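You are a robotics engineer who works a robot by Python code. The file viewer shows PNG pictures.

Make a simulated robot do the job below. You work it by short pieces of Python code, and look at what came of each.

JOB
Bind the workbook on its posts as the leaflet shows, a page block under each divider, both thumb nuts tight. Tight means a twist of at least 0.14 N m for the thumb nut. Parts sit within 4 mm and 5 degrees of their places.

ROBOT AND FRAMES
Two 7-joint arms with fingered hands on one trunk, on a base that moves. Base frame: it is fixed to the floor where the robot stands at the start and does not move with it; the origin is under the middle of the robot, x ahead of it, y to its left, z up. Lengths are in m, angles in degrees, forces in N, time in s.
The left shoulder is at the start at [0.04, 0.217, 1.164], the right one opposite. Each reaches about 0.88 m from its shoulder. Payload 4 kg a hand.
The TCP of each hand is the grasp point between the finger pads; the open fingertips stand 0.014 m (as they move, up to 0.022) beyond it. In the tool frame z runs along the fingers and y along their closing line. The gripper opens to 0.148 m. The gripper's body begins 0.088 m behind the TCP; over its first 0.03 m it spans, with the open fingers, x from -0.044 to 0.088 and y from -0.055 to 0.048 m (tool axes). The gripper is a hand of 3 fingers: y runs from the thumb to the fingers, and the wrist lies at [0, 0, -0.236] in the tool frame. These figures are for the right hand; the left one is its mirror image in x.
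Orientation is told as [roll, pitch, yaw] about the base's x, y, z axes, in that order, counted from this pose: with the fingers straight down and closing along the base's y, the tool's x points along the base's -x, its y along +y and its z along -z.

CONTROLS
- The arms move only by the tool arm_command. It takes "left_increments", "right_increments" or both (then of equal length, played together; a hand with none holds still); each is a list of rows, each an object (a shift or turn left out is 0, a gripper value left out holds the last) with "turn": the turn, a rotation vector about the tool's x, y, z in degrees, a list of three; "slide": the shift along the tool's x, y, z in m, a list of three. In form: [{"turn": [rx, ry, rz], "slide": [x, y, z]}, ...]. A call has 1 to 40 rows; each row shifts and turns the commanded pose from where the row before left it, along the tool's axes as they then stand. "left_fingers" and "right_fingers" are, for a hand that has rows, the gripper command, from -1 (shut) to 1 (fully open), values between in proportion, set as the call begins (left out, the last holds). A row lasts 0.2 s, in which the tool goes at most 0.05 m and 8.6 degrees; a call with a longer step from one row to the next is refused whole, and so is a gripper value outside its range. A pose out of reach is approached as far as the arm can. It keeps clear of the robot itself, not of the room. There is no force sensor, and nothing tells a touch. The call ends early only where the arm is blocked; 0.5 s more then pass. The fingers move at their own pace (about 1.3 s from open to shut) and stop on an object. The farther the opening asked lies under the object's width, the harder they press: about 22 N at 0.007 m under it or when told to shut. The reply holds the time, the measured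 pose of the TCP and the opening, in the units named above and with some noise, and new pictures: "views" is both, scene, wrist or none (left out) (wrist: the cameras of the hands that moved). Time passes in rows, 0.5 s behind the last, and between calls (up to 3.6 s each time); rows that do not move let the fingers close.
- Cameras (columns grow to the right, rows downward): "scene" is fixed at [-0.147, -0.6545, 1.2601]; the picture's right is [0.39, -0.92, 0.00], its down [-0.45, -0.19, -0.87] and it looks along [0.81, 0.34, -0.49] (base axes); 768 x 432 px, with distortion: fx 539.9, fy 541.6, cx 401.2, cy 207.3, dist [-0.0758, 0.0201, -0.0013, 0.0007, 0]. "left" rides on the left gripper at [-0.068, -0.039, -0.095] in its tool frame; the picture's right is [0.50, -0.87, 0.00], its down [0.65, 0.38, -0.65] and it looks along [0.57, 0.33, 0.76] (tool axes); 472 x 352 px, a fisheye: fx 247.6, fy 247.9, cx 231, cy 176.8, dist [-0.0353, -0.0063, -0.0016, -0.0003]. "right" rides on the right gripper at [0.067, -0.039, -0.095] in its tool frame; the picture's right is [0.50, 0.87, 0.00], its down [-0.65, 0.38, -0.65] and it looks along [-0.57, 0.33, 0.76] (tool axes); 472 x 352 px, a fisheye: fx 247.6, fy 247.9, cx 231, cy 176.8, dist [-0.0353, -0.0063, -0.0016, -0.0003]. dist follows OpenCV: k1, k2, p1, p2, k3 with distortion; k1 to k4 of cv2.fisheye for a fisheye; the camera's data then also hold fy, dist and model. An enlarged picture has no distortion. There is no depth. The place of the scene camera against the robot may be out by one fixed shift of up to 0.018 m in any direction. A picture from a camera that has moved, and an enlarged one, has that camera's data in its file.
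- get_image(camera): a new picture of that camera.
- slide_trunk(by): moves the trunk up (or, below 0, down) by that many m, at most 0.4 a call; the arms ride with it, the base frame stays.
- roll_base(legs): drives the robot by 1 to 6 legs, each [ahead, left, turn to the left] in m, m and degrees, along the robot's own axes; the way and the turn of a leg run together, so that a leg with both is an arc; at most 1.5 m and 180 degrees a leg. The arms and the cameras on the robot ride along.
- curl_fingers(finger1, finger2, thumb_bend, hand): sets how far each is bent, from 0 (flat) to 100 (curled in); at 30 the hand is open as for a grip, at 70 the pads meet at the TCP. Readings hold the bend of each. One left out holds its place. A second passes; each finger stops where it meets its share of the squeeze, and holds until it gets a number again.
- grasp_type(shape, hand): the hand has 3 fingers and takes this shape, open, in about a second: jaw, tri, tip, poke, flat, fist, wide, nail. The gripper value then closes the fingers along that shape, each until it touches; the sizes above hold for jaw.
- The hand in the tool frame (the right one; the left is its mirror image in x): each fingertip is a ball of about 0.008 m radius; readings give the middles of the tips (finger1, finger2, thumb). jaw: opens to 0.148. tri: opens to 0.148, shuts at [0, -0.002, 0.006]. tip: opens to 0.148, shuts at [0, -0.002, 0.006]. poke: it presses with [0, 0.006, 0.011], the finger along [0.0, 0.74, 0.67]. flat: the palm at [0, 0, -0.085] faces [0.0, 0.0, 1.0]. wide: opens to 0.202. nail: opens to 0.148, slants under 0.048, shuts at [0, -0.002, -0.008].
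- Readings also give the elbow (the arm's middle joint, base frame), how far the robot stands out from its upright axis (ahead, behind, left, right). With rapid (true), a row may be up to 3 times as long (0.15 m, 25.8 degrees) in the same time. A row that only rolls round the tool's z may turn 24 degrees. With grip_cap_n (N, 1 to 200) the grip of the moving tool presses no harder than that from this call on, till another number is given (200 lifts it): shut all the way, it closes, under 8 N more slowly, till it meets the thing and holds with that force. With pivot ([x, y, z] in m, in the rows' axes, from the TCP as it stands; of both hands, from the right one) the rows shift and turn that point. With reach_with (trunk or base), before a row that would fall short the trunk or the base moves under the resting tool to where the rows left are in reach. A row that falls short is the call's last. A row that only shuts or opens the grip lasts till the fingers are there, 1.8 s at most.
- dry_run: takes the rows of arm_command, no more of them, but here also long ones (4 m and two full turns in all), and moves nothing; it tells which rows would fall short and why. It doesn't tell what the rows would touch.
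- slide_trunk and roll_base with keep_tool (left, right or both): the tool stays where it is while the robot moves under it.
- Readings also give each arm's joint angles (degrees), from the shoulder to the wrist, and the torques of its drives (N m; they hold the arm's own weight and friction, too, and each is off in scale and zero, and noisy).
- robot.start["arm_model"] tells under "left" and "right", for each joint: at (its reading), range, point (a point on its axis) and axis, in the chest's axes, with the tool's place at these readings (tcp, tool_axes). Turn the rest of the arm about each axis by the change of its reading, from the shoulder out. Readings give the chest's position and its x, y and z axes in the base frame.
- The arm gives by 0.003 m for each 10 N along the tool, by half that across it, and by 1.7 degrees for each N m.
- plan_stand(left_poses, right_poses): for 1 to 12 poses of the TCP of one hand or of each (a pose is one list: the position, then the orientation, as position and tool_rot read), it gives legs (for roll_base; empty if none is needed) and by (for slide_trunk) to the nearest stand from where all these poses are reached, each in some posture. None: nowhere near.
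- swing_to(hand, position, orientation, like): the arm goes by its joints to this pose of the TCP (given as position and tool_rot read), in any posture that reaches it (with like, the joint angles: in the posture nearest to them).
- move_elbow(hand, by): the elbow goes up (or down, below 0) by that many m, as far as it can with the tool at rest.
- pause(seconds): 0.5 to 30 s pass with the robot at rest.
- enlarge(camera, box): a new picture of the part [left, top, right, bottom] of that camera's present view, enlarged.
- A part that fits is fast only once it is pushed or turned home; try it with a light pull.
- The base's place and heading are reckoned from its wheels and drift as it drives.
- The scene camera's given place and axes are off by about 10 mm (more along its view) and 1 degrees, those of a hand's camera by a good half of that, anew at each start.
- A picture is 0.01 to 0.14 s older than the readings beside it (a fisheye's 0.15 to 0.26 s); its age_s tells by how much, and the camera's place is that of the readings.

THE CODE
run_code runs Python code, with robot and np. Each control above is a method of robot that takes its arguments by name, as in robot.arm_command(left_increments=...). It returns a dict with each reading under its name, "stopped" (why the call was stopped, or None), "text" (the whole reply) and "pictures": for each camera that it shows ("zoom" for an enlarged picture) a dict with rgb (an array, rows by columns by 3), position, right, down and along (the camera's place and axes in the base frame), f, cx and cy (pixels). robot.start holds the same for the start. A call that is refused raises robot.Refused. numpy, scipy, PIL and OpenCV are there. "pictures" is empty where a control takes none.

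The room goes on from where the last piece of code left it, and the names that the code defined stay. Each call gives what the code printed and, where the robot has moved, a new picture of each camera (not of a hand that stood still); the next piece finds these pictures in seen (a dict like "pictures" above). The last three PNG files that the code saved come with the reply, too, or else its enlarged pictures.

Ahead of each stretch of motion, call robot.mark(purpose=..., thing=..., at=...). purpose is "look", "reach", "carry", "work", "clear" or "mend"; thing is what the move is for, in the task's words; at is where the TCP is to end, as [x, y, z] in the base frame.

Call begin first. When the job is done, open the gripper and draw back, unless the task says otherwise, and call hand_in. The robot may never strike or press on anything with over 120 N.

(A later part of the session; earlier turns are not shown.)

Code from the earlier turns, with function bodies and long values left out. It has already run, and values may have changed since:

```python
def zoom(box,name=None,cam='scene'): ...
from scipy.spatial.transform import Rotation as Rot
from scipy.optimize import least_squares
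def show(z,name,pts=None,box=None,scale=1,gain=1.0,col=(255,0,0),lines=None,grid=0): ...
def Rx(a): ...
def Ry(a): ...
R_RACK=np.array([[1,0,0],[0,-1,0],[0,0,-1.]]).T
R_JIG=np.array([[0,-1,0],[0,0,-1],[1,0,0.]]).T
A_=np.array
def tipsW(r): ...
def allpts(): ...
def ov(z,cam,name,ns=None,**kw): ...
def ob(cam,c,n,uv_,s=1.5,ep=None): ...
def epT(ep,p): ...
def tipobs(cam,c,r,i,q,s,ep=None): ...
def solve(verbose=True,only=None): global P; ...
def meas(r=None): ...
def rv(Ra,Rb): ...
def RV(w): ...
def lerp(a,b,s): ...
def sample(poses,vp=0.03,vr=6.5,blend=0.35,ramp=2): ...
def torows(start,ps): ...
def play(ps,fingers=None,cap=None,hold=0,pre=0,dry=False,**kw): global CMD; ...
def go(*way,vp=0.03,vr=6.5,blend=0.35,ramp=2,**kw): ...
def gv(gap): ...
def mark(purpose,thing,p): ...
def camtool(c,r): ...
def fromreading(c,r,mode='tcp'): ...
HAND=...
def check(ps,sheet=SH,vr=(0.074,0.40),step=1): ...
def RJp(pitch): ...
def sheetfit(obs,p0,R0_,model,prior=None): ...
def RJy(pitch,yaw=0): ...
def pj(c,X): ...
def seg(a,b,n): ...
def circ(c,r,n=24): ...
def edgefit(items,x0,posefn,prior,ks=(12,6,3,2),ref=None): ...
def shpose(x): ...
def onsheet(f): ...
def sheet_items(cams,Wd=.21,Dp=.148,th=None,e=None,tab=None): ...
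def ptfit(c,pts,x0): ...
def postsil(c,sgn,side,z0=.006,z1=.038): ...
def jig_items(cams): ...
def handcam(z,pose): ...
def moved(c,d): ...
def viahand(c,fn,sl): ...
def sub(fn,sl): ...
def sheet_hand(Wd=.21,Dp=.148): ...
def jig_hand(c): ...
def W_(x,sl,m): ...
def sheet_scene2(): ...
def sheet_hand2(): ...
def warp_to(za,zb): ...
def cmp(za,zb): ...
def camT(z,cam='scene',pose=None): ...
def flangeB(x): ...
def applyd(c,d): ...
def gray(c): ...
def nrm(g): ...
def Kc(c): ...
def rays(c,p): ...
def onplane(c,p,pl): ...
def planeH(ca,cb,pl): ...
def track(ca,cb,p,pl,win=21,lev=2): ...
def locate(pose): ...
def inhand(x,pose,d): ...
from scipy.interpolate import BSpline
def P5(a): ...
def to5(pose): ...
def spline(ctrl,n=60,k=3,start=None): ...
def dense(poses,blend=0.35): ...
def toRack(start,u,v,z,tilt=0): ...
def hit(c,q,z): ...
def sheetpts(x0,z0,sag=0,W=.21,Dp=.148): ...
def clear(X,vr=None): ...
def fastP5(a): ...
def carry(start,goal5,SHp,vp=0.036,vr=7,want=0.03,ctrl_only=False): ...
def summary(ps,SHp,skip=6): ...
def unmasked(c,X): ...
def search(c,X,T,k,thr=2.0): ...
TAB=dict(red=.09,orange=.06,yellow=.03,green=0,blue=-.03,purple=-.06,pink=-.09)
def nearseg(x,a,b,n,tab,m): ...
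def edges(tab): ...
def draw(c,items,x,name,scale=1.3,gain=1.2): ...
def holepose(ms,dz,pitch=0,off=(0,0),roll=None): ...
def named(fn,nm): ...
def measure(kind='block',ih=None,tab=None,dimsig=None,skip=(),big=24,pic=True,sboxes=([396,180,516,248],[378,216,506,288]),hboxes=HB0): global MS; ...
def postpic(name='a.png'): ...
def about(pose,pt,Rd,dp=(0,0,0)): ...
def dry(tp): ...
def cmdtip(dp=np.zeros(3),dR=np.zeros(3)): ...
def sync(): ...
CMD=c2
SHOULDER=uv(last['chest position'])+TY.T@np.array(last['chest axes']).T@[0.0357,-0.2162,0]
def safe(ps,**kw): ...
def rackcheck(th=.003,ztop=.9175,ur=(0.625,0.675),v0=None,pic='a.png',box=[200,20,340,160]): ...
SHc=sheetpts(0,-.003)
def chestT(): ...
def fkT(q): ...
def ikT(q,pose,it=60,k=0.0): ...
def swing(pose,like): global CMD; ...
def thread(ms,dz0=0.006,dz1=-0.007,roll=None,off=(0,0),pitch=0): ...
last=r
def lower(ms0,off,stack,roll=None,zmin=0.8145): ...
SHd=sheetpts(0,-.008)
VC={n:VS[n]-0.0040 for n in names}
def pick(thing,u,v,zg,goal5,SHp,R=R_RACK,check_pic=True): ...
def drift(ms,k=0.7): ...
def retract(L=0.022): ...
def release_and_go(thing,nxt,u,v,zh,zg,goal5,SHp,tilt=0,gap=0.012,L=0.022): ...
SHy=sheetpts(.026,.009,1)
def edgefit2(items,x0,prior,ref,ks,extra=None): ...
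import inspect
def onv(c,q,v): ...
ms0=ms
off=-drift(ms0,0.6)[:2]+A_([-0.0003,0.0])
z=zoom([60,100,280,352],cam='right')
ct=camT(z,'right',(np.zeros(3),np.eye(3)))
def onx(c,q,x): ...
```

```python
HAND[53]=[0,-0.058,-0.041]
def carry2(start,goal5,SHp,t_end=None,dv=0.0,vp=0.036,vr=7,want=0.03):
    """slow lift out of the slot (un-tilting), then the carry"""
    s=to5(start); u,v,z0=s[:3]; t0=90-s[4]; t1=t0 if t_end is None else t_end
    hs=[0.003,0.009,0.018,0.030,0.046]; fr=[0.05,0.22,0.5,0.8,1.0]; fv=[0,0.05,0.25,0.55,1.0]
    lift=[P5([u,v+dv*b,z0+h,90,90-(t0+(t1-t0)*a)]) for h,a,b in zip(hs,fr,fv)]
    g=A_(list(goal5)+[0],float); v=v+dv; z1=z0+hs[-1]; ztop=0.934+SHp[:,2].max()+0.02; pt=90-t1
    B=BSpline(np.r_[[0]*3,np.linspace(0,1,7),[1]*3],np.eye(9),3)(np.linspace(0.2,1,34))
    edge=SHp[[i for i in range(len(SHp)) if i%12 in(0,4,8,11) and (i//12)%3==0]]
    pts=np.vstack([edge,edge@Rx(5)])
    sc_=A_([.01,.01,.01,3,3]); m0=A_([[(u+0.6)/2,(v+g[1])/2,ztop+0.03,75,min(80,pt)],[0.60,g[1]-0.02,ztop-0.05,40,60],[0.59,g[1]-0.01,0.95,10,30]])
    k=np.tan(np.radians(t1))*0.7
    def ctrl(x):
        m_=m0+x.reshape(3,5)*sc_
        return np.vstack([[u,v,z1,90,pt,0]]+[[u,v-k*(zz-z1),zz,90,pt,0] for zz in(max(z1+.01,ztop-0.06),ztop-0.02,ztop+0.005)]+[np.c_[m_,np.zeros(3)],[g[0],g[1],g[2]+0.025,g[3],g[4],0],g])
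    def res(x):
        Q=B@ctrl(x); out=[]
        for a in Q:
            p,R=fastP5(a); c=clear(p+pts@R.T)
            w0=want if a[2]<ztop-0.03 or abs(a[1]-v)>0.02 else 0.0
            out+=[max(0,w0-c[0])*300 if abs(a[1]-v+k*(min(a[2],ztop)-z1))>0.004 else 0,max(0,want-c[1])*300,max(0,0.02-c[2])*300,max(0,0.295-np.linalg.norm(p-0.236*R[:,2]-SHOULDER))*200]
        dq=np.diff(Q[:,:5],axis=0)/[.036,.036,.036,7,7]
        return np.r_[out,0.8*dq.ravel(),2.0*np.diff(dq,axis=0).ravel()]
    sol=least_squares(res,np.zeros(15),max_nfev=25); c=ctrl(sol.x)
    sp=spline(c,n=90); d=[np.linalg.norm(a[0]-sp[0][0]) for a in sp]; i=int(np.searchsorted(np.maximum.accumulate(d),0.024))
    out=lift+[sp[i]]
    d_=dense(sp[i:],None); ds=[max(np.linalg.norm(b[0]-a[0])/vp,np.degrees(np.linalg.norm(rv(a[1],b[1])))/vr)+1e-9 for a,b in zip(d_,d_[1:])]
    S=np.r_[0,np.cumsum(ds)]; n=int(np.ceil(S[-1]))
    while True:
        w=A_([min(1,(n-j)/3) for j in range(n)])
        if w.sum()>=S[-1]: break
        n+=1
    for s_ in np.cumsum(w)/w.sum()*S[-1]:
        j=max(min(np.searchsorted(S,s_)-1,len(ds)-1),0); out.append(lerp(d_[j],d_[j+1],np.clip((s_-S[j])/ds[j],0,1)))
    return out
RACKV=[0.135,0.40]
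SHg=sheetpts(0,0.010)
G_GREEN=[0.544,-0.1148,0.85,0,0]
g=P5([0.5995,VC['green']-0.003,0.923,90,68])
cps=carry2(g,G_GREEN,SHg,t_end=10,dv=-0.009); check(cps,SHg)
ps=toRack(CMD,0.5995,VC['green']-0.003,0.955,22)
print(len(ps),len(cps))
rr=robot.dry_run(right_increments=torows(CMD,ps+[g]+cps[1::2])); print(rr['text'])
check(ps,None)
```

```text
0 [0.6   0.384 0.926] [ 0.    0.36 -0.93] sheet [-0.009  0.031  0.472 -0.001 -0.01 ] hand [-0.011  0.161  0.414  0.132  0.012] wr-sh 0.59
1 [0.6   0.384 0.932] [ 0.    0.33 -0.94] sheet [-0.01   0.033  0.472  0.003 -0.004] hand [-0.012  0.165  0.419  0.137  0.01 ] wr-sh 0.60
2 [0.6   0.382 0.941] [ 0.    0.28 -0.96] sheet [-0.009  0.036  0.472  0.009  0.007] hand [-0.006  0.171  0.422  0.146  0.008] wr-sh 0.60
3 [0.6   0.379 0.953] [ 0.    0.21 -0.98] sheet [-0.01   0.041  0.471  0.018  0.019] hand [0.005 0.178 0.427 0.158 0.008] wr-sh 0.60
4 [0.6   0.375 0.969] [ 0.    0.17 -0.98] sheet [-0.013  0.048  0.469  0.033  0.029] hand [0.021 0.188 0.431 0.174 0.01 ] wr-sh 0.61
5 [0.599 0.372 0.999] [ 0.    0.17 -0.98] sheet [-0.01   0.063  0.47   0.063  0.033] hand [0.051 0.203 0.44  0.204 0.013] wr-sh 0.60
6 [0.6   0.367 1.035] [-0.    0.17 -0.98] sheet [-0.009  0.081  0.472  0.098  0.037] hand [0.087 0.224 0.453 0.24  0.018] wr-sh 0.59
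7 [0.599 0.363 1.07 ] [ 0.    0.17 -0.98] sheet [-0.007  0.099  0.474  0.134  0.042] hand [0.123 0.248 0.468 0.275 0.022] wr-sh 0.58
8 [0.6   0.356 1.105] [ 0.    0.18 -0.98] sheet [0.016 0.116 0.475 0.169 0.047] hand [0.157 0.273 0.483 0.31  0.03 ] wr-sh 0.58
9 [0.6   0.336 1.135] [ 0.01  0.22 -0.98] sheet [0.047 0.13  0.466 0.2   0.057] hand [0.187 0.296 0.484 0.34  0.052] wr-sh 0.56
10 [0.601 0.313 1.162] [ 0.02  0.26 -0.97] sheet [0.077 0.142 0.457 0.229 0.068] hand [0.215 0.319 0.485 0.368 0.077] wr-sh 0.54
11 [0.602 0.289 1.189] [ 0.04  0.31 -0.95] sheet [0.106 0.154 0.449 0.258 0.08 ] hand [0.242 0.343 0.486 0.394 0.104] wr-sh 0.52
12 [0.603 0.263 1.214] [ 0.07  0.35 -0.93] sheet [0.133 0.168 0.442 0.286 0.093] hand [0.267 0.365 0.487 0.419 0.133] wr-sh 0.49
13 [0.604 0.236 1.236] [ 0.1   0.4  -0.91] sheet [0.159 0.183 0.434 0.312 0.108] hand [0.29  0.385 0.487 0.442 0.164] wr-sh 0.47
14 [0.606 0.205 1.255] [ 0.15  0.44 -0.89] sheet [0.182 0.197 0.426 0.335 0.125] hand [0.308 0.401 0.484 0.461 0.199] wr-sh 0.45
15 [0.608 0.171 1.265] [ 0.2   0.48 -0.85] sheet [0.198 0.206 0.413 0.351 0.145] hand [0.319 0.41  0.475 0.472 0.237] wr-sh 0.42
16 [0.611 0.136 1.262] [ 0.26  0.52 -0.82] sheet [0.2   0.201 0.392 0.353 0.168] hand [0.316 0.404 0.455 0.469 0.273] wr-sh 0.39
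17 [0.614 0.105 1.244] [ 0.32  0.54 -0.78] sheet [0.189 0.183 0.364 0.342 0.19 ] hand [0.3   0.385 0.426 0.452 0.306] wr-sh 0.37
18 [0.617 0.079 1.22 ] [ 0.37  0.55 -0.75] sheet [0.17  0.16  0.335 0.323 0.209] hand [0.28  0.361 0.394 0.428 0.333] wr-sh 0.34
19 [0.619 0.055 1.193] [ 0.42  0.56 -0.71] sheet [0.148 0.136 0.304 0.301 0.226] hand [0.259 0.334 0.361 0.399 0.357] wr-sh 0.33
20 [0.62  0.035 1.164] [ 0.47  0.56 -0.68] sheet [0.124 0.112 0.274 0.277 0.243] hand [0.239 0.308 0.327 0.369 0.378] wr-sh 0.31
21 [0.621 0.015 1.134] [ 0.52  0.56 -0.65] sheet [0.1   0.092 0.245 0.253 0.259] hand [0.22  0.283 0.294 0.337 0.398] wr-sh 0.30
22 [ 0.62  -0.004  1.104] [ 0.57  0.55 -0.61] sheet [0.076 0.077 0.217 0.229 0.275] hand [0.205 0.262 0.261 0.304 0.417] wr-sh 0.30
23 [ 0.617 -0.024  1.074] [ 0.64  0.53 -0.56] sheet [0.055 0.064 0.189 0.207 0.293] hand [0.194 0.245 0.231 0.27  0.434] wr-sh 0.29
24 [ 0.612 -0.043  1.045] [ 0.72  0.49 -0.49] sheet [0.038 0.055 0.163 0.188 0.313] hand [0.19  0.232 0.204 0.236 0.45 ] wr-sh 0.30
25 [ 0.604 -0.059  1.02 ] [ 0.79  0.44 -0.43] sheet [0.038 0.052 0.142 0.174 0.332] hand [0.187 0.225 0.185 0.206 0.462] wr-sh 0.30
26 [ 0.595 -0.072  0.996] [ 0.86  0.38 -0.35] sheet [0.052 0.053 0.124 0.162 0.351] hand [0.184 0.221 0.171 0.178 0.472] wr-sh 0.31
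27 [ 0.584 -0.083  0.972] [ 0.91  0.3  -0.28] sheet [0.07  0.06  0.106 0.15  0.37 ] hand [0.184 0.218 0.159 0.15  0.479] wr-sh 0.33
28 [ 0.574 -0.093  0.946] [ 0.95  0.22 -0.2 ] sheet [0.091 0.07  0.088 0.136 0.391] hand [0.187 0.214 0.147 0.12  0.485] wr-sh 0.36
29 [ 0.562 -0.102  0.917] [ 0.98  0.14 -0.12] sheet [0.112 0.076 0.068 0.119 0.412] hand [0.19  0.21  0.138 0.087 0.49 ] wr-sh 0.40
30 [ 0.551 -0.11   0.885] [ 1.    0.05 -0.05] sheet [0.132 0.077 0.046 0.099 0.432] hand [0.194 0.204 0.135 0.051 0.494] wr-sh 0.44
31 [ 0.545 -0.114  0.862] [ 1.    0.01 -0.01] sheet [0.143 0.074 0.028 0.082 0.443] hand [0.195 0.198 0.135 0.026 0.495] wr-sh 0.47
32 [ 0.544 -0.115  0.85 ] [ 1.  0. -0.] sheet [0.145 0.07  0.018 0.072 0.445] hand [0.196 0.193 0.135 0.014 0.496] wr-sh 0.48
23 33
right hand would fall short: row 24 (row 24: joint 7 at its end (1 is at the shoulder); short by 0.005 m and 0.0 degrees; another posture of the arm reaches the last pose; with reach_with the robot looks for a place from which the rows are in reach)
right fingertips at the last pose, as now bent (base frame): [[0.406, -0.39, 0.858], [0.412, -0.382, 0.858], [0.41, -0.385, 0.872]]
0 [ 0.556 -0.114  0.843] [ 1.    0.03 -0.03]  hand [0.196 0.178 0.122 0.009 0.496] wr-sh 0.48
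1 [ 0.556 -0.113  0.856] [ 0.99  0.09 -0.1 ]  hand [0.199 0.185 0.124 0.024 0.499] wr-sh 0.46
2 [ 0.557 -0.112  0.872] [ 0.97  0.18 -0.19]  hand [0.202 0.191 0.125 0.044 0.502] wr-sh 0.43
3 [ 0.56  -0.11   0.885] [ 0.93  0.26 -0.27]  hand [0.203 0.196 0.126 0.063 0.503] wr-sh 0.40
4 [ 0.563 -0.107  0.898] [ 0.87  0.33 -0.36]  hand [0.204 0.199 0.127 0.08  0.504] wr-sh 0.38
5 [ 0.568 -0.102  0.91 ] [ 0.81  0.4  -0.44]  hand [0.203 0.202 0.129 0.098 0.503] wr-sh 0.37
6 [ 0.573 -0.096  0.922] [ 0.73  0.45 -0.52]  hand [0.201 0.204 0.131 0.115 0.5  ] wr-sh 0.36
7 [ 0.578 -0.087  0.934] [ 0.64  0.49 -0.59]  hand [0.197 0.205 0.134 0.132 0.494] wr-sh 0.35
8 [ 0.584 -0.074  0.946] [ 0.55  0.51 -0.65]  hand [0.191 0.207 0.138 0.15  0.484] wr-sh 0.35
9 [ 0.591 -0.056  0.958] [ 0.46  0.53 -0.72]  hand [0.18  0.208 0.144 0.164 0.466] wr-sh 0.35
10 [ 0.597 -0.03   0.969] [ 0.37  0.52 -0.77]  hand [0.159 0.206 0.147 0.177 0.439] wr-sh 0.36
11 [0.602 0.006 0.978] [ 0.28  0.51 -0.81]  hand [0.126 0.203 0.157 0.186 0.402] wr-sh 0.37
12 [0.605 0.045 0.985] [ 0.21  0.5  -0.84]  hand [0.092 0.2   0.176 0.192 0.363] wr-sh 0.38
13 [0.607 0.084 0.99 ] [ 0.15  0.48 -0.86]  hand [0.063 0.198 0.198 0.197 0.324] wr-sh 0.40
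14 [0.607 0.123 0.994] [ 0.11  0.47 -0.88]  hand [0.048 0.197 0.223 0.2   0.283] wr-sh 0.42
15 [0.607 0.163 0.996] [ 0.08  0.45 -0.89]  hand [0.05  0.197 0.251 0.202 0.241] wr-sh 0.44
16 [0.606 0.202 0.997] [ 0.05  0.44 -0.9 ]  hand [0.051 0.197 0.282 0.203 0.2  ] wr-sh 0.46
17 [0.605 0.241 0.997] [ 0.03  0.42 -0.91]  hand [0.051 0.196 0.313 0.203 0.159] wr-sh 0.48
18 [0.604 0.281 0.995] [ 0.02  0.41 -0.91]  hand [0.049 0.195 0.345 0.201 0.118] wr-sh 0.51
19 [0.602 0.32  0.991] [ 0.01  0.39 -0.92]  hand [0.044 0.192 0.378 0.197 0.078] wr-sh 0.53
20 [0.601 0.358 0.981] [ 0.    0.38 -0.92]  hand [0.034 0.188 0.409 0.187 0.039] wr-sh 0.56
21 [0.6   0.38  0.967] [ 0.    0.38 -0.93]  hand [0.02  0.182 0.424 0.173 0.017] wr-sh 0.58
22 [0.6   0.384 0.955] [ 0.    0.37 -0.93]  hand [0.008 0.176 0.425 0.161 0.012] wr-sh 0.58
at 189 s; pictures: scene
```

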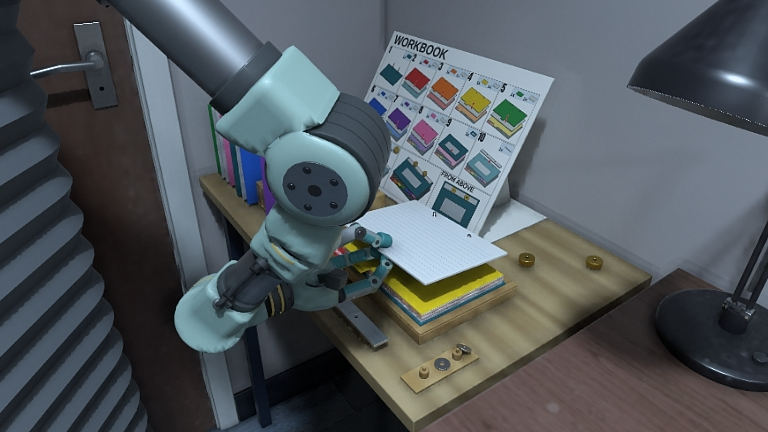

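```python
def toRack2(start,gp,zh,vp=0.04):
    """approach to the hover over grip pose gp (any small lean)"""
    s=to5(start); u,v=gp[0][:2]
    ctrl=[s,s+[-0.008,0,0.025,3,4,0],[0.57,s[1]+0.0,0.93,35,35,0],[0.62,min(v,0.0),1.0,68,62,0],[u,v,zh+0.05,90,90,0],[u,v,zh,90,90,0]]
    sp=spline(ctrl,start=start); w=rv(sp[-1][1],gp[1]); n=len(sp)
    sp=[(p,R@RV(w*np.clip((i/(n-1)-0.45)/0.4,0,1))) for i,(p,R) in enumerate(sp)]
    return sample(sp,vp=vp,vr=7.5,blend=None)
for t in (18,22):
  for th in (-10,-5,0,5,10):
    g=(A_([0.5995,VC['green']-0.003,0.923]),Ry(th)@Rx(t)@R_RACK)
    ps=toRack2(CMD,g,0.955)
    dn=[(g[0]+[0,0,dz],g[1]) for dz in (0.02,0.01,0,-0.01,-0.02,-0.03,-0.04,-0.05)]
    rr=robot.dry_run(right_increments=torows(CMD,ps+dn)); print(t,th,np.round(g[1][:,2],2),len(ps),rr['text'][:150].replace('\n',' '))
```

```text
18 -10 [ 0.17  0.31 -0.94] 23 every row is in reach right fingertips at the last pose, as now bent (base frame): [[0.717, 0.009, 0.868], [0.709, 0.014, 0.866], [0.719, 0.024, 0.871
18 -5 [ 0.08  0.31 -0.95] 23 right hand would fall short: row 31 (row 31: joint 7 at its end (1 is at the shoulder); short by 0.004 m and 0.0 degrees; another posture of the arm r
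18 0 [ 0.    0.31 -0.95] 23 right hand would fall short: row 27, 28, 29, 30, 31 (row 27: joint 7 at its end (1 is at the shoulder); short by 0.008 m and 0.0 degrees; another post
18 5 [-0.08  0.31 -0.95] 23 right hand would fall short: row 24, 25, 26, 27, 28, 29, 30, 31 (row 24: joint 7 at its end (1 is at the shoulder); short by 0.008 m and 0.0 degrees; 
18 10 [-0.17  0.31 -0.94] 23 right hand would fall short: row 22, 23, 24, 25, 26, 27, 28, 29, 30, 31 (row 22: joint 7 at its end (1 is at the shoulder); short by 0.003 m and 0.0 d
22 -10 [ 0.16  0.37 -0.91] 23 every row is in reach right fingertips at the last pose, as now bent (base frame): [[0.717, 0.009, 0.869], [0.709, 0.014, 0.866], [0.718, 0.023, 0.872
22 -5 [ 0.08  0.37 -0.92] 23 right hand would fall short: row 31 (row 31: joint 7 at its end (1 is at the shoulder); short by 0.007 m and 0.0 degrees; another posture of the arm r
22 0 [ 0.    0.37 -0.93] 23 right hand would fall short: row 26, 27, 28, 29, 30, 31 (row 26: joint 7 at its end (1 is at the shoulder); short by 0.005 m and 0.0 degrees; another 
22 5 [-0.08  0.37 -0.92] 23 right hand would fall short: row 24, 25, 26, 27, 28, 29, 30, 31 (row 24: joint 7 at its end (1 is at the shoulder); short by 0.012 m and 0.0 degrees; 
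22 10 [-0.16  0.37 -0.91] 23 right hand would fall short: row 22, 23, 24, 25, 26, 27, 28, 29, 30, 31 (row 22: joint 7 at its end (1 is at the shoulder); short by 0.005 m and 0.0 d
at 189 s; pictures: scene
```

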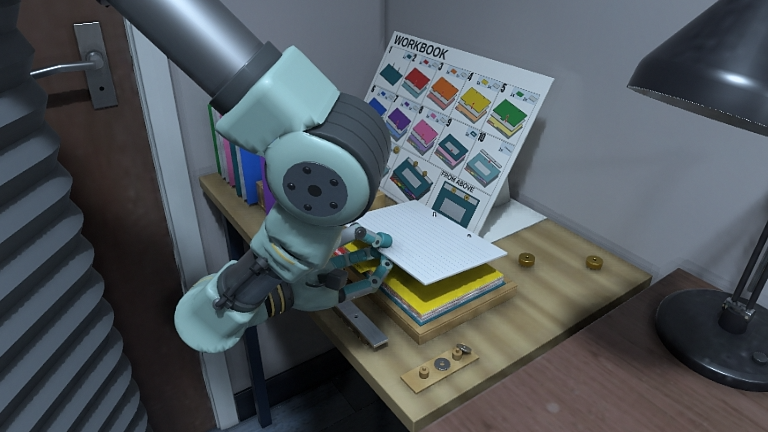

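```python
src=inspect.getsource(carry2)
src=src.replace("def carry2(start,goal5,SHp,t_end=None,dv=0.0,vp=0.036,vr=7,want=0.03):","def carry2(start,goal5,SHp,t_end=None,dv=0.0,vp=0.036,vr=7,want=0.03,loc=np.eye(3)):")
src=src.replace("s=to5(start);","s=to5((start[0],start[1]@loc.T));")
src=src.replace("w0=want if a[2]<ztop-0.03 or abs(a[1]-v)>0.02 else 0.0","dev=abs(a[1]-v+k*(min(a[2],ztop)-z1)); w0=min(want,0.5*dev)")
src=src.replace("max(0,w0-c[0])*300 if abs(a[1]-v+k*(min(a[2],ztop)-z1))>0.004 else 0","max(0,w0-c[0])*300*min(1,dev/0.006)")
src=src.replace("p-0.236*R[:,2]-SHOULDER","p-0.236*(R@loc)[:,2]-SHOULDER")
src=src.replace("    return out","    return [(p,R@loc) for p,R in out]")
exec(src); SRC_carry2=src
LOC=Ry(5)
g=(A_([0.5995,VC['green']-0.003,0.923]),Rx(22)@R_RACK@LOC); print(g[1][:,2])
cps=carry2(g,G_GREEN,SHg,t_end=10,dv=-0.009,loc=LOC); check(cps,SHg@LOC,step=2)
def release_and_go2(thing,nxt,g,zh,cps,gap=0.012,L=0.022,dry=False):
    rt=retract(L); ps=toRack2(rt[-1],g,zh)
    rr=robot.dry_run(right_increments=torows(CMD,[rt[-1]]+ps+[g]+cps[1::3]+[cps[-1]]))
    if 'every row is in reach' not in rr['text']: print(len(ps),rr['text']); raise RuntimeError('not in reach')
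    summary(ps[:-2],None)
    if dry: return ps
    mark('clear',thing,rt[-1][0]); r=play(rt,fingers=gv(gap),pre=1)
    mark('reach',nxt,g[0]); r=play(ps,hold=2); print(r['right_fingertips'])
    z=zoom([310,195,530,350]); show(z,'b.png',gain=1.3,scale=1)
ps=release_and_go2('page block','green divider',g,0.957,cps,dry=True)
```

```text
[ 0.0872  0.3732 -0.9237]
0 [0.6   0.384 0.926] [ 0.09  0.36 -0.93] sheet [-0.009  0.031  0.472 -0.001 -0.01 ] hand [-0.011  0.167  0.416  0.132  0.012] wr-sh 0.58
2 [0.6   0.382 0.941] [ 0.09  0.27 -0.96] sheet [-0.009  0.036  0.472  0.009  0.007] hand [-0.006  0.177  0.423  0.146  0.008] wr-sh 0.59
4 [0.6   0.375 0.969] [ 0.09  0.17 -0.98] sheet [-0.013  0.048  0.469  0.033  0.029] hand [0.021 0.193 0.431 0.174 0.01 ] wr-sh 0.59
6 [0.6   0.367 1.035] [ 0.09  0.17 -0.98] sheet [-0.009  0.081  0.472  0.099  0.037] hand [0.087 0.228 0.454 0.24  0.018] wr-sh 0.58
8 [0.6   0.353 1.104] [ 0.09  0.18 -0.98] sheet [0.015 0.115 0.471 0.168 0.05 ] hand [0.157 0.275 0.481 0.309 0.032] wr-sh 0.56
10 [0.601 0.284 1.123] [ 0.12  0.24 -0.96] sheet [0.037 0.122 0.412 0.19  0.096] hand [0.176 0.29  0.439 0.328 0.105] wr-sh 0.50
12 [0.602 0.213 1.13 ] [ 0.16  0.3  -0.94] sheet [0.048 0.121 0.349 0.201 0.144] hand [0.183 0.296 0.393 0.336 0.182] wr-sh 0.44
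14 [0.604 0.141 1.13 ] [ 0.23  0.36 -0.91] sheet [0.054 0.115 0.288 0.207 0.193] hand [0.184 0.296 0.349 0.336 0.259] wr-sh 0.39
16 [0.608 0.07  1.121] [ 0.32  0.41 -0.86] sheet [0.052 0.104 0.231 0.205 0.243] hand [0.184 0.286 0.307 0.327 0.332] wr-sh 0.34
18 [0.611 0.002 1.098] [ 0.43  0.44 -0.79] sheet [0.041 0.086 0.18  0.193 0.291] hand [0.199 0.267 0.266 0.305 0.402] wr-sh 0.31
20 [ 0.61  -0.055  1.059] [ 0.59  0.44 -0.68] sheet [0.038 0.063 0.139 0.171 0.333] hand [0.215 0.241 0.225 0.262 0.46 ] wr-sh 0.30
22 [ 0.604 -0.085  1.012] [ 0.74  0.38 -0.55] sheet [0.06  0.046 0.108 0.145 0.36 ] hand [0.212 0.222 0.183 0.207 0.484] wr-sh 0.30
24 [ 0.591 -0.099  0.967] [ 0.87  0.27 -0.41] sheet [0.08  0.047 0.082 0.123 0.38 ] hand [0.2   0.209 0.151 0.152 0.492] wr-sh 0.32
26 [ 0.574 -0.106  0.925] [ 0.96  0.13 -0.25] sheet [0.104 0.06  0.061 0.108 0.404] hand [0.194 0.204 0.134 0.101 0.494] wr-sh 0.37
28 [ 0.553 -0.113  0.882] [ 1.   -0.02 -0.07] sheet [0.133 0.073 0.04  0.093 0.433] hand [0.193 0.201 0.134 0.049 0.49 ] wr-sh 0.44
30 [ 0.544 -0.115  0.85 ] [ 1.   -0.09  0.  ] sheet [0.145 0.07  0.018 0.072 0.445] hand [0.192 0.193 0.134 0.014 0.48 ] wr-sh 0.48
n 21 sheet min [0. 0. 0. 0. 0.] hand min [0.036 0.194 0.136 0.01  0.04 ] wr-sh 0.347
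at 189 s; pictures: scene
```

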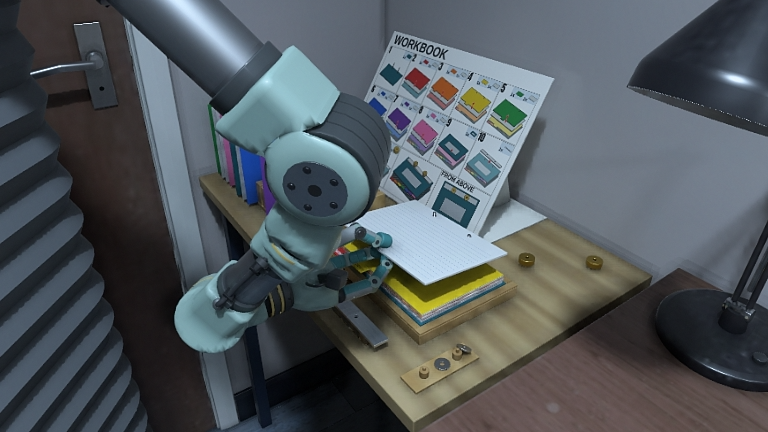

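```python
r=lower(ms0,off+A_([-0.0002,0.0002]),0.012)
postpic('c.png')
release_and_go2('page block','green divider',g,0.957,cps,gap=0.014,L=0.028)
v=rackcheck(th=0.001,ur=(0.63,0.68),v0=VC['green']+0.006)
```

```text
lower to [ 0.5598 -0.1134  0.8217] pitch 6.5
t 190.7 stopped None uvz [ 0.5591 -0.1129  0.8233] z-axis [ 0.994  0.003 -0.111] x-axis [ 0.003 -1.     0.003] gap 0.0045 
  q [7.1, 51.5, -87.5, 94.1, 11.0, -141.3, 19.1] tau [2.98, 12.96, 2.28, 1.29, -0.37, -0.42, -0.11] chest [0.0176, 0.0042, 1.3197]
  rows 6 meas-cmd mm [-0.7  0.5  1.6] deg [-0.21 -0.1   0.07]
n 20 sheet min [0. 0. 0. 0. 0.] hand min [0.036 0.195 0.135 0.004 0.041] wr-sh 0.346
t 192.7 stopped None uvz [ 0.5322 -0.113   0.8252] z-axis [ 0.994  0.003 -0.113] x-axis [ 0.003 -1.     0.003] gap 0.0126 
  q [2.9, 49.9, -84.3, 96.4, 10.9, -146.1, 19.8] tau [1.31, 10.66, 1.69, 2.03, -0.58, -0.56, -0.07] chest [0.0176, 0.0039, 1.3197]
  rows 4 meas-cmd mm [0.4 0.4 1.5] deg [-0.21 -0.    0.07]
t 198.0 stopped None uvz [0.5985 0.3837 0.9538] z-axis [ 0.086  0.374 -0.924] x-axis [ 0.996 -0.031  0.08 ] gap 0.0142 
  q [64.9, 29.9, -69.6, 69.0, 86.5, -78.3, -162.4] tau [18.82, 2.34, 5.85, 1.42, -0.15, 0.44, -0.06] chest [0.0204, 0.0054, 1.3221]
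  rows 24 meas-cmd mm [-1.  -0.6 -3.2] deg [0.03 0.03 0.08]
[[0.0116, 0.0076, 0.0059], [-0.0119, 0.0081, 0.0063], [-0.0002, -0.0147, 0.0059]]
sheet mid v 0.3898, from TCP 0.0055
at 198 s; pictures: scene, right, c.png, b.png, a.png
```

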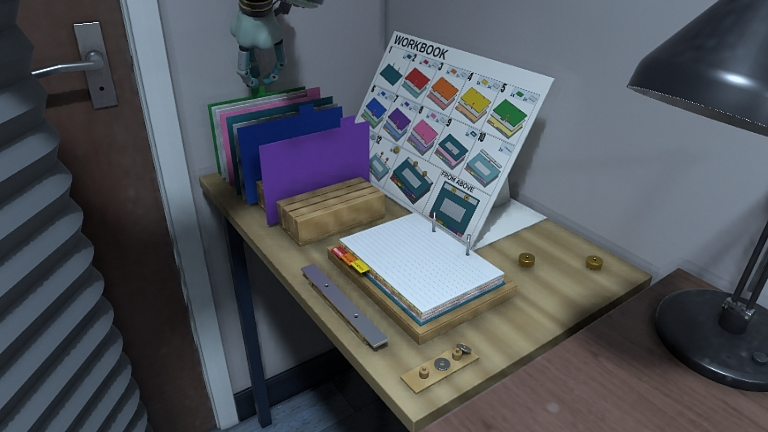

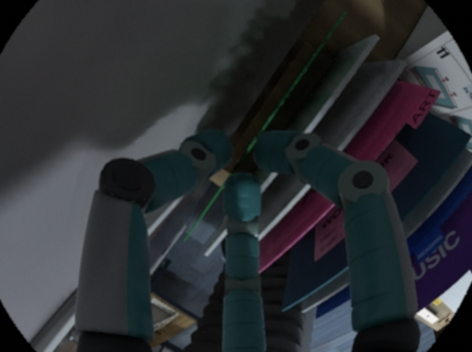

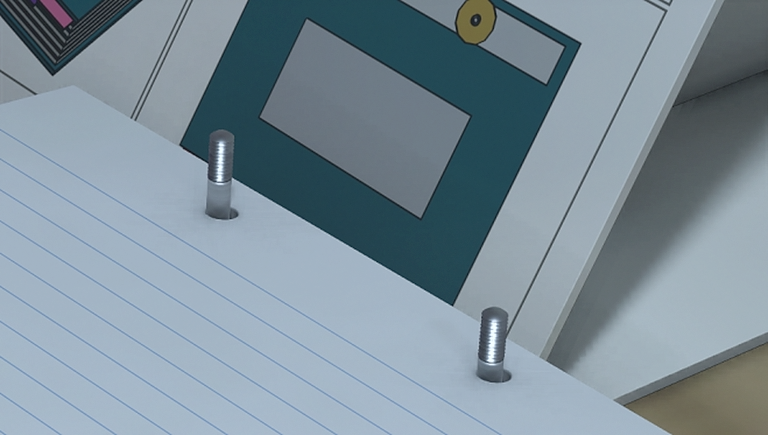

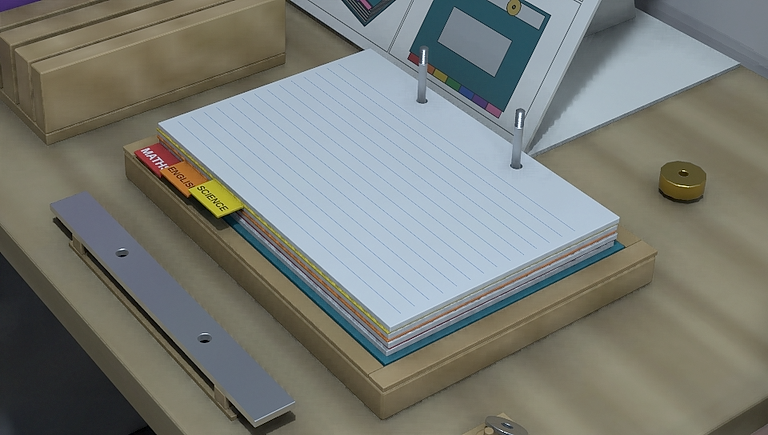

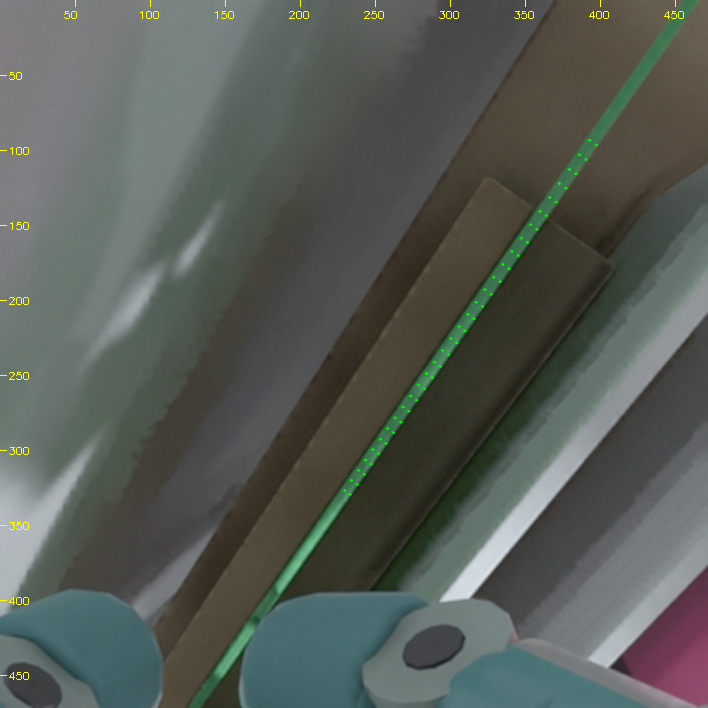

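```python
z=zoom([180,100,310,230],cam='right'); show(z,'a.png',gain=1.9,scale=2,grid=50)
c=handcam(z,CMD); print(c['o'],c['f'])
z2=zoom([215,40,305,115]); show(z2,'b.png',gain=1.4,scale=1.5)
print(CMD[0]+A_(last['right_fingertips'])@CMD[1].T)
```

```text
[0.656  0.3906 1.0634] 840.1
[[0.6116 0.3791 0.9496]
 [0.5882 0.3795 0.9472]
 [0.5998 0.4001 0.957 ]]
at 198 s; pictures: a.png, b.png
```

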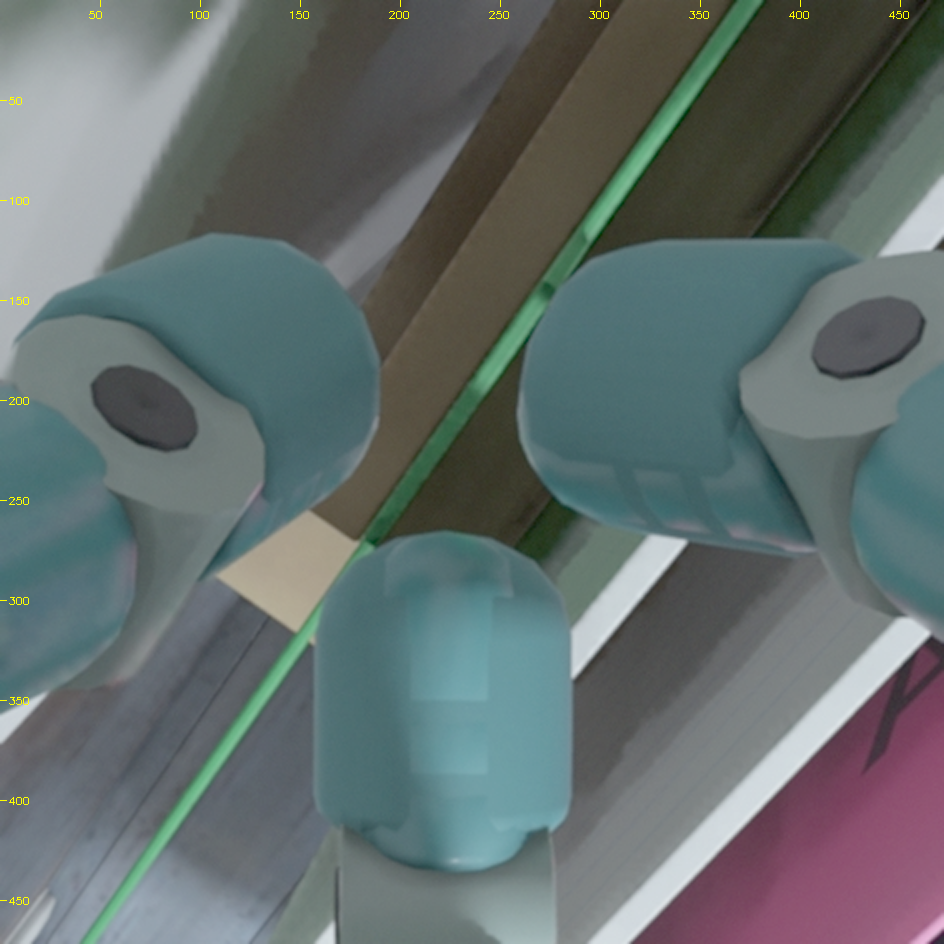

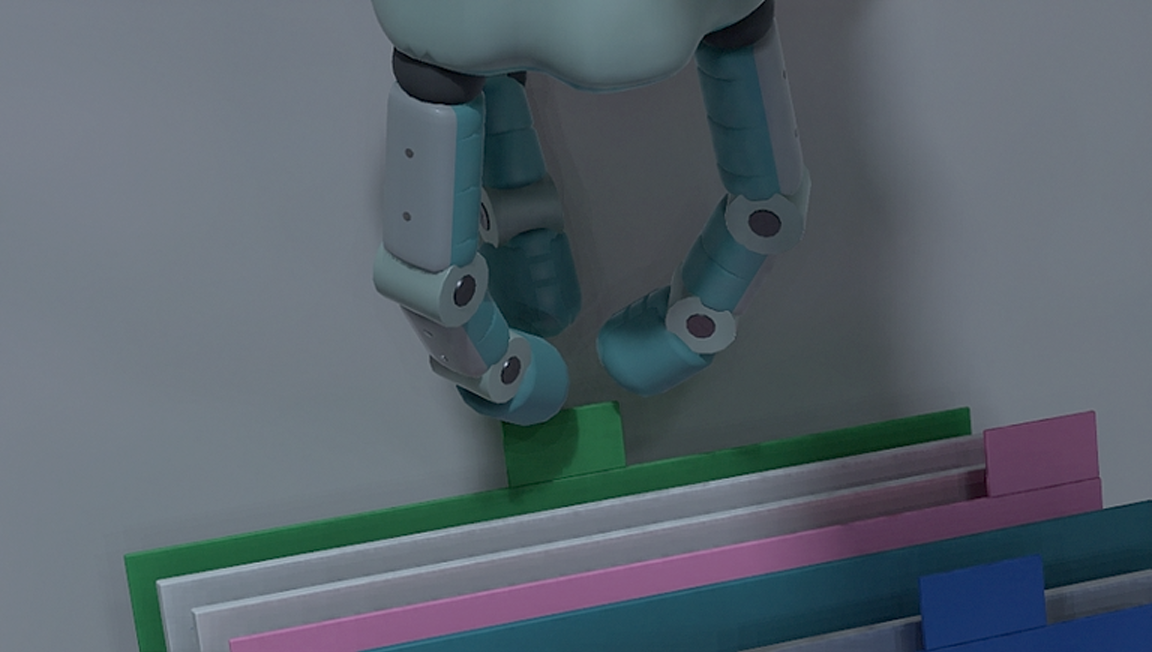

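```python
g=(A_([0.5995,CMD[0][1]-0.0018,0.924]),CMD[1])
down=sample([CMD,(g[0]+[0,0,0.024],g[1]),g],0.008,ramp=1)
cps=carry2(g,G_GREEN,SHg,t_end=10,dv=-0.006,loc=LOC); summary(cps,SHg@LOC,skip=9)
rr=robot.dry_run(right_increments=torows(CMD,down+cps)); print(len(down+cps),rr['text'][:200])
assert 'every row is in reach' in rr['text']
r=play(down); r=play([CMD],fingers=-1,hold=2); print(r['right_fingertips'])
zh=zoom([170,90,310,230],cam='right'); show(zh,'c.png',gain=1.8,grid=50,scale=1.5)
z2=zoom([215,55,305,130]); show(z2,'b.png',gain=1.4,scale=1.2)
```

```text
n 32 sheet min [0.028 0.043 0.018 0.072 0.068] hand min [-0.013  0.167  0.132  0.014  0.008] wr-sh 0.295
38 every row is in reach
right fingertips at the last pose, as now bent (base frame): [[0.402, -0.395, 0.842], [0.416, -0.376, 0.842], [0.409, -0.386, 0.865]]
t 199.7 stopped None uvz [0.6013 0.3831 0.9237] z-axis [ 0.086  0.374 -0.924] x-axis [ 0.996 -0.031  0.08 ] gap 0.0135 
  q [62.3, 28.8, -69.3, 65.6, 84.3, -74.5, -165.9] tau [16.98, 2.29, 4.94, 0.96, -0.06, 0.15, -0.11] chest [0.0196, 0.0052, 1.3229]
  rows 6 meas-cmd mm [ 1.8  0.6 -0.3] deg [0.03 0.03 0.08]
t 201.0 stopped None uvz [0.6005 0.3824 0.9231] z-axis [ 0.085  0.366 -0.927] x-axis [ 0.996 -0.033  0.078] gap 0.003 
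  q [62.3, 28.6, -69.5, 65.4, 84.2, -74.7, -165.7] tau [19.82, 0.86, 5.75, 2.09, 0.04, 0.7, -0.04] chest [0.0201, 0.005, 1.3229]
  rows 3 meas-cmd mm [ 1.  -0.1 -0.9] deg [-0.47  0.15 -0.06]
[[0.0054, 0.0044, 0.0057], [-0.0038, 0.0039, 0.0047], [0.0001, -0.0107, 0.0061]]
at 201 s; pictures: scene, right, c.png, b.png
```

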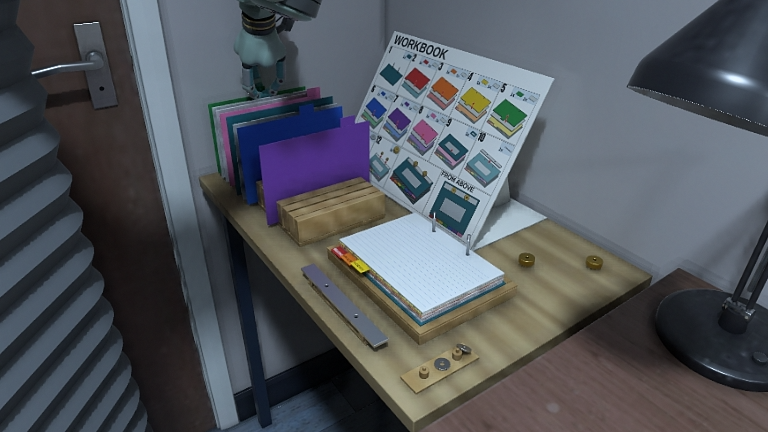

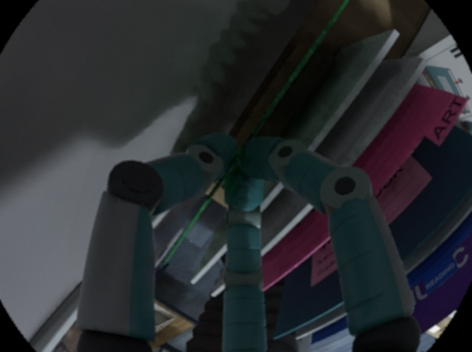

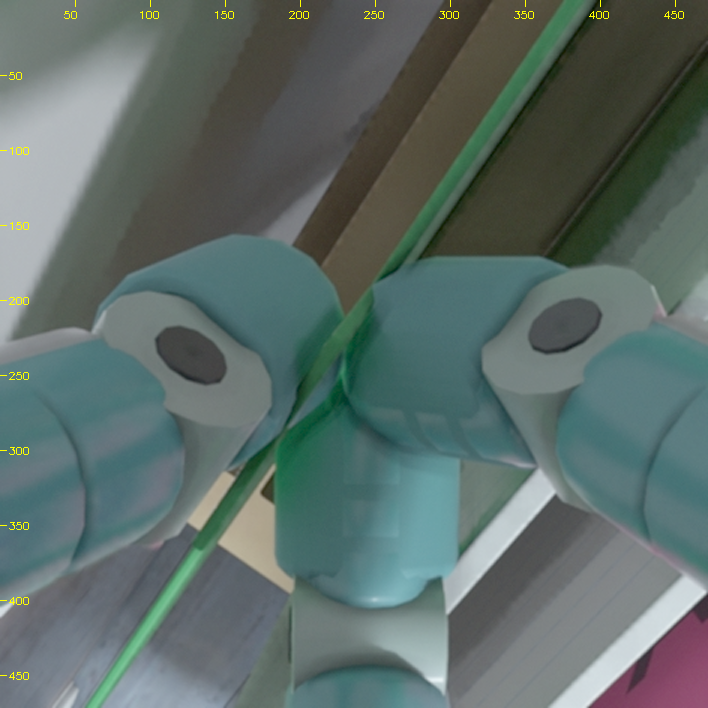

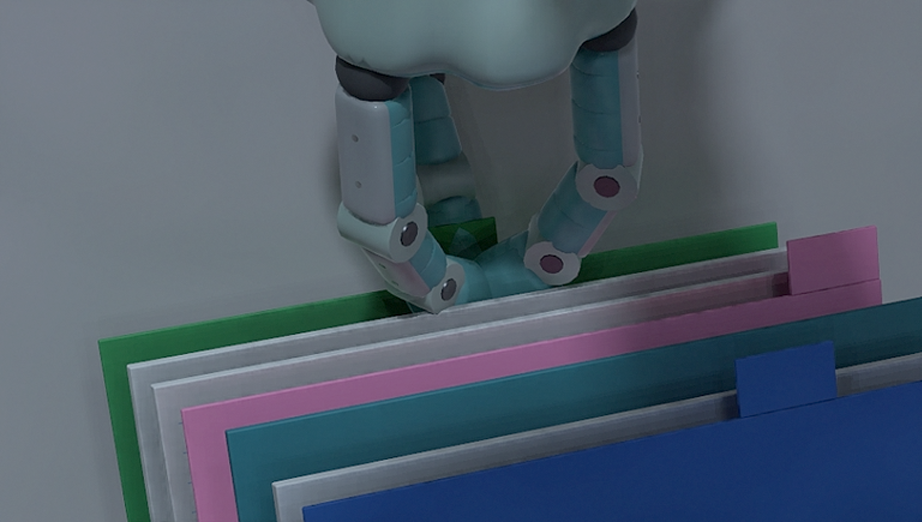

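```python
mark('carry','green divider',G_GREEN[:3])
r=safe(cps[:5],hold=0); print(r['right_fingertips'])
zh=zoom([170,90,310,230],cam='right'); show(zh,'c.png',gain=1.8,grid=50,scale=1.5)
z2=zoom([190,30,350,200]); show(z2,'b.png',gain=1.4,scale=1.2)
```

```text
t 202.7 stopped None uvz [0.6002 0.3784 0.9693] z-axis [ 0.087  0.172 -0.981] x-axis [ 0.996 -0.017  0.085] gap 0.003 
  q [70.9, 24.2, -72.7, 60.1, 94.7, -93.7, -158.9] tau [20.67, 0.73, 5.01, 1.7, -0.21, 0.35, -0.02] chest [0.0202, 0.006, 1.3233]
  rows 5 meas-cmd mm [ 0.7  1.9 -0.7] deg [-0.04  0.02 -0.13]
[[0.0052, 0.0027, 0.0052], [-0.0038, 0.0039, 0.0047], [-0.0006, -0.0071, 0.0041]]
at 203 s; pictures: scene, right, c.png, b.png
```

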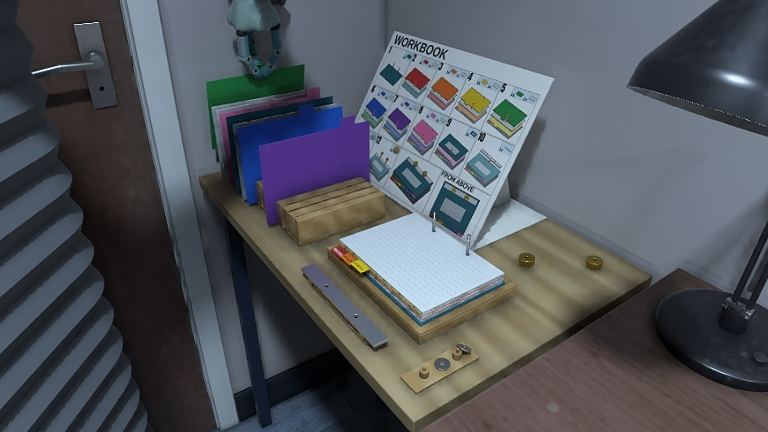

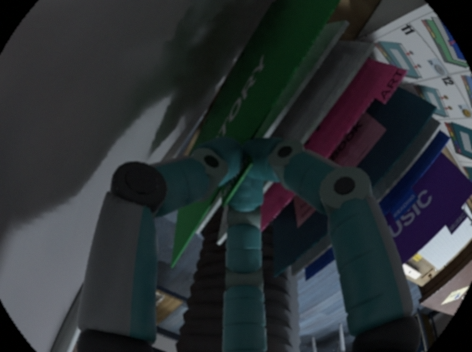

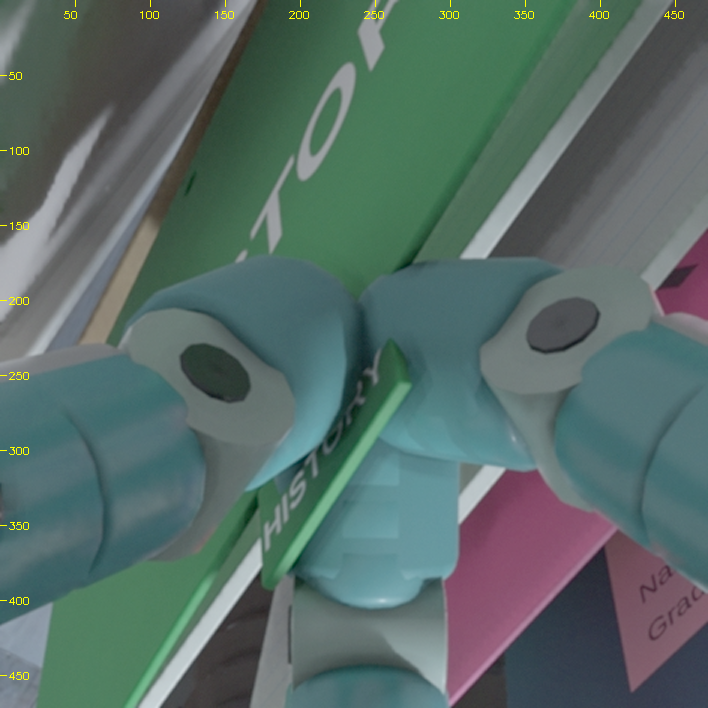

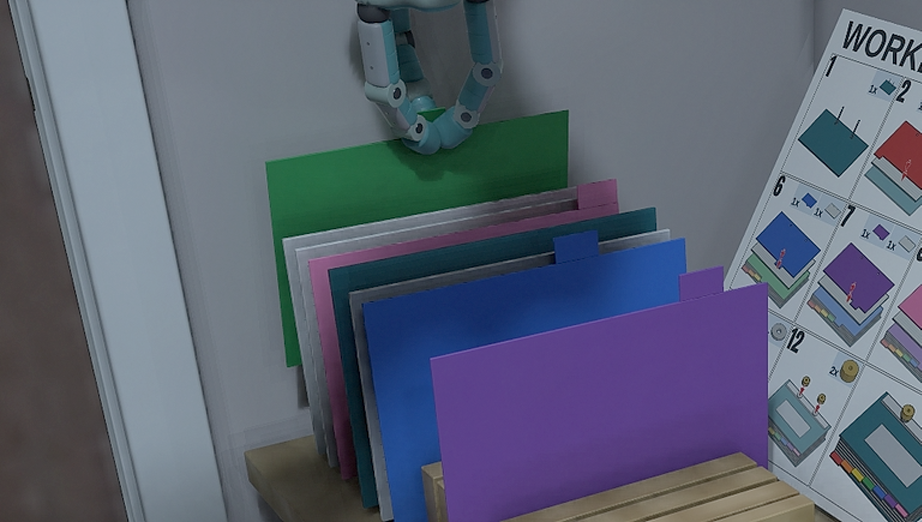

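```python
rest=[lerp(cps[4],cps[5],0.4)]+cps[5:]
r=safe(rest,hold=3)
ih=(LOC.T@A_([0,0.003,0.1425]),LOC.T@R_JIG.T@Rot.from_euler('xyz',[0.5,3.5,0.0],degrees=True).as_matrix())
ms=measure('div',ih=ih,tab=TAB['green']); print(drift(ms))
```

```text
t 208.9 stopped None uvz [ 0.5421 -0.1168  0.8506] z-axis [ 0.996 -0.087 -0.   ] x-axis [-0.087 -0.996  0.003] gap 0.0031 
  q [3.5, 48.8, -81.6, 95.7, 26.4, -164.7, 33.7] tau [2.44, 11.29, 1.09, 2.75, -0.55, -0.54, -0.15] chest [0.0187, 0.0041, 1.3195]
  rows 31 meas-cmd mm [-1.9 -2.   0.6] deg [-0.2   0.02 -0.  ]
sheet [ 0.6886 -0.1097  0.8457] rpy [-3.22  2.46 -0.18] sd [0.08 0.09 0.07] dims [  1.   12.2 104.8 148.    3.1]
hole-post mm A [ 0.35 -0.48 11.42] B [ 0.02 -0.36 16.1 ] | cam [ 0.3  3.8 -3.9] [-0.29 -0.38 -0.13] leaf (97, 0.03)
far70:0.05 left13:0.03 right11:0.10 hA36:0.16 hB32:0.28 far29:0.08 right44:0.17 near29:0.20 hB26:0.10 Hfar28:0.04 Hright45:0.05 Hnear18:2.07 Hfar46:0.21 Hnear20:0.15 Hleft6:1.18 Hnear4:0.31 Hfar49:0.43 Hright37:0.41 Hnear36:0.69
[ 0.0009  0.0017 -0.0006]
at 209 s; pictures: scene, right, a.png
```

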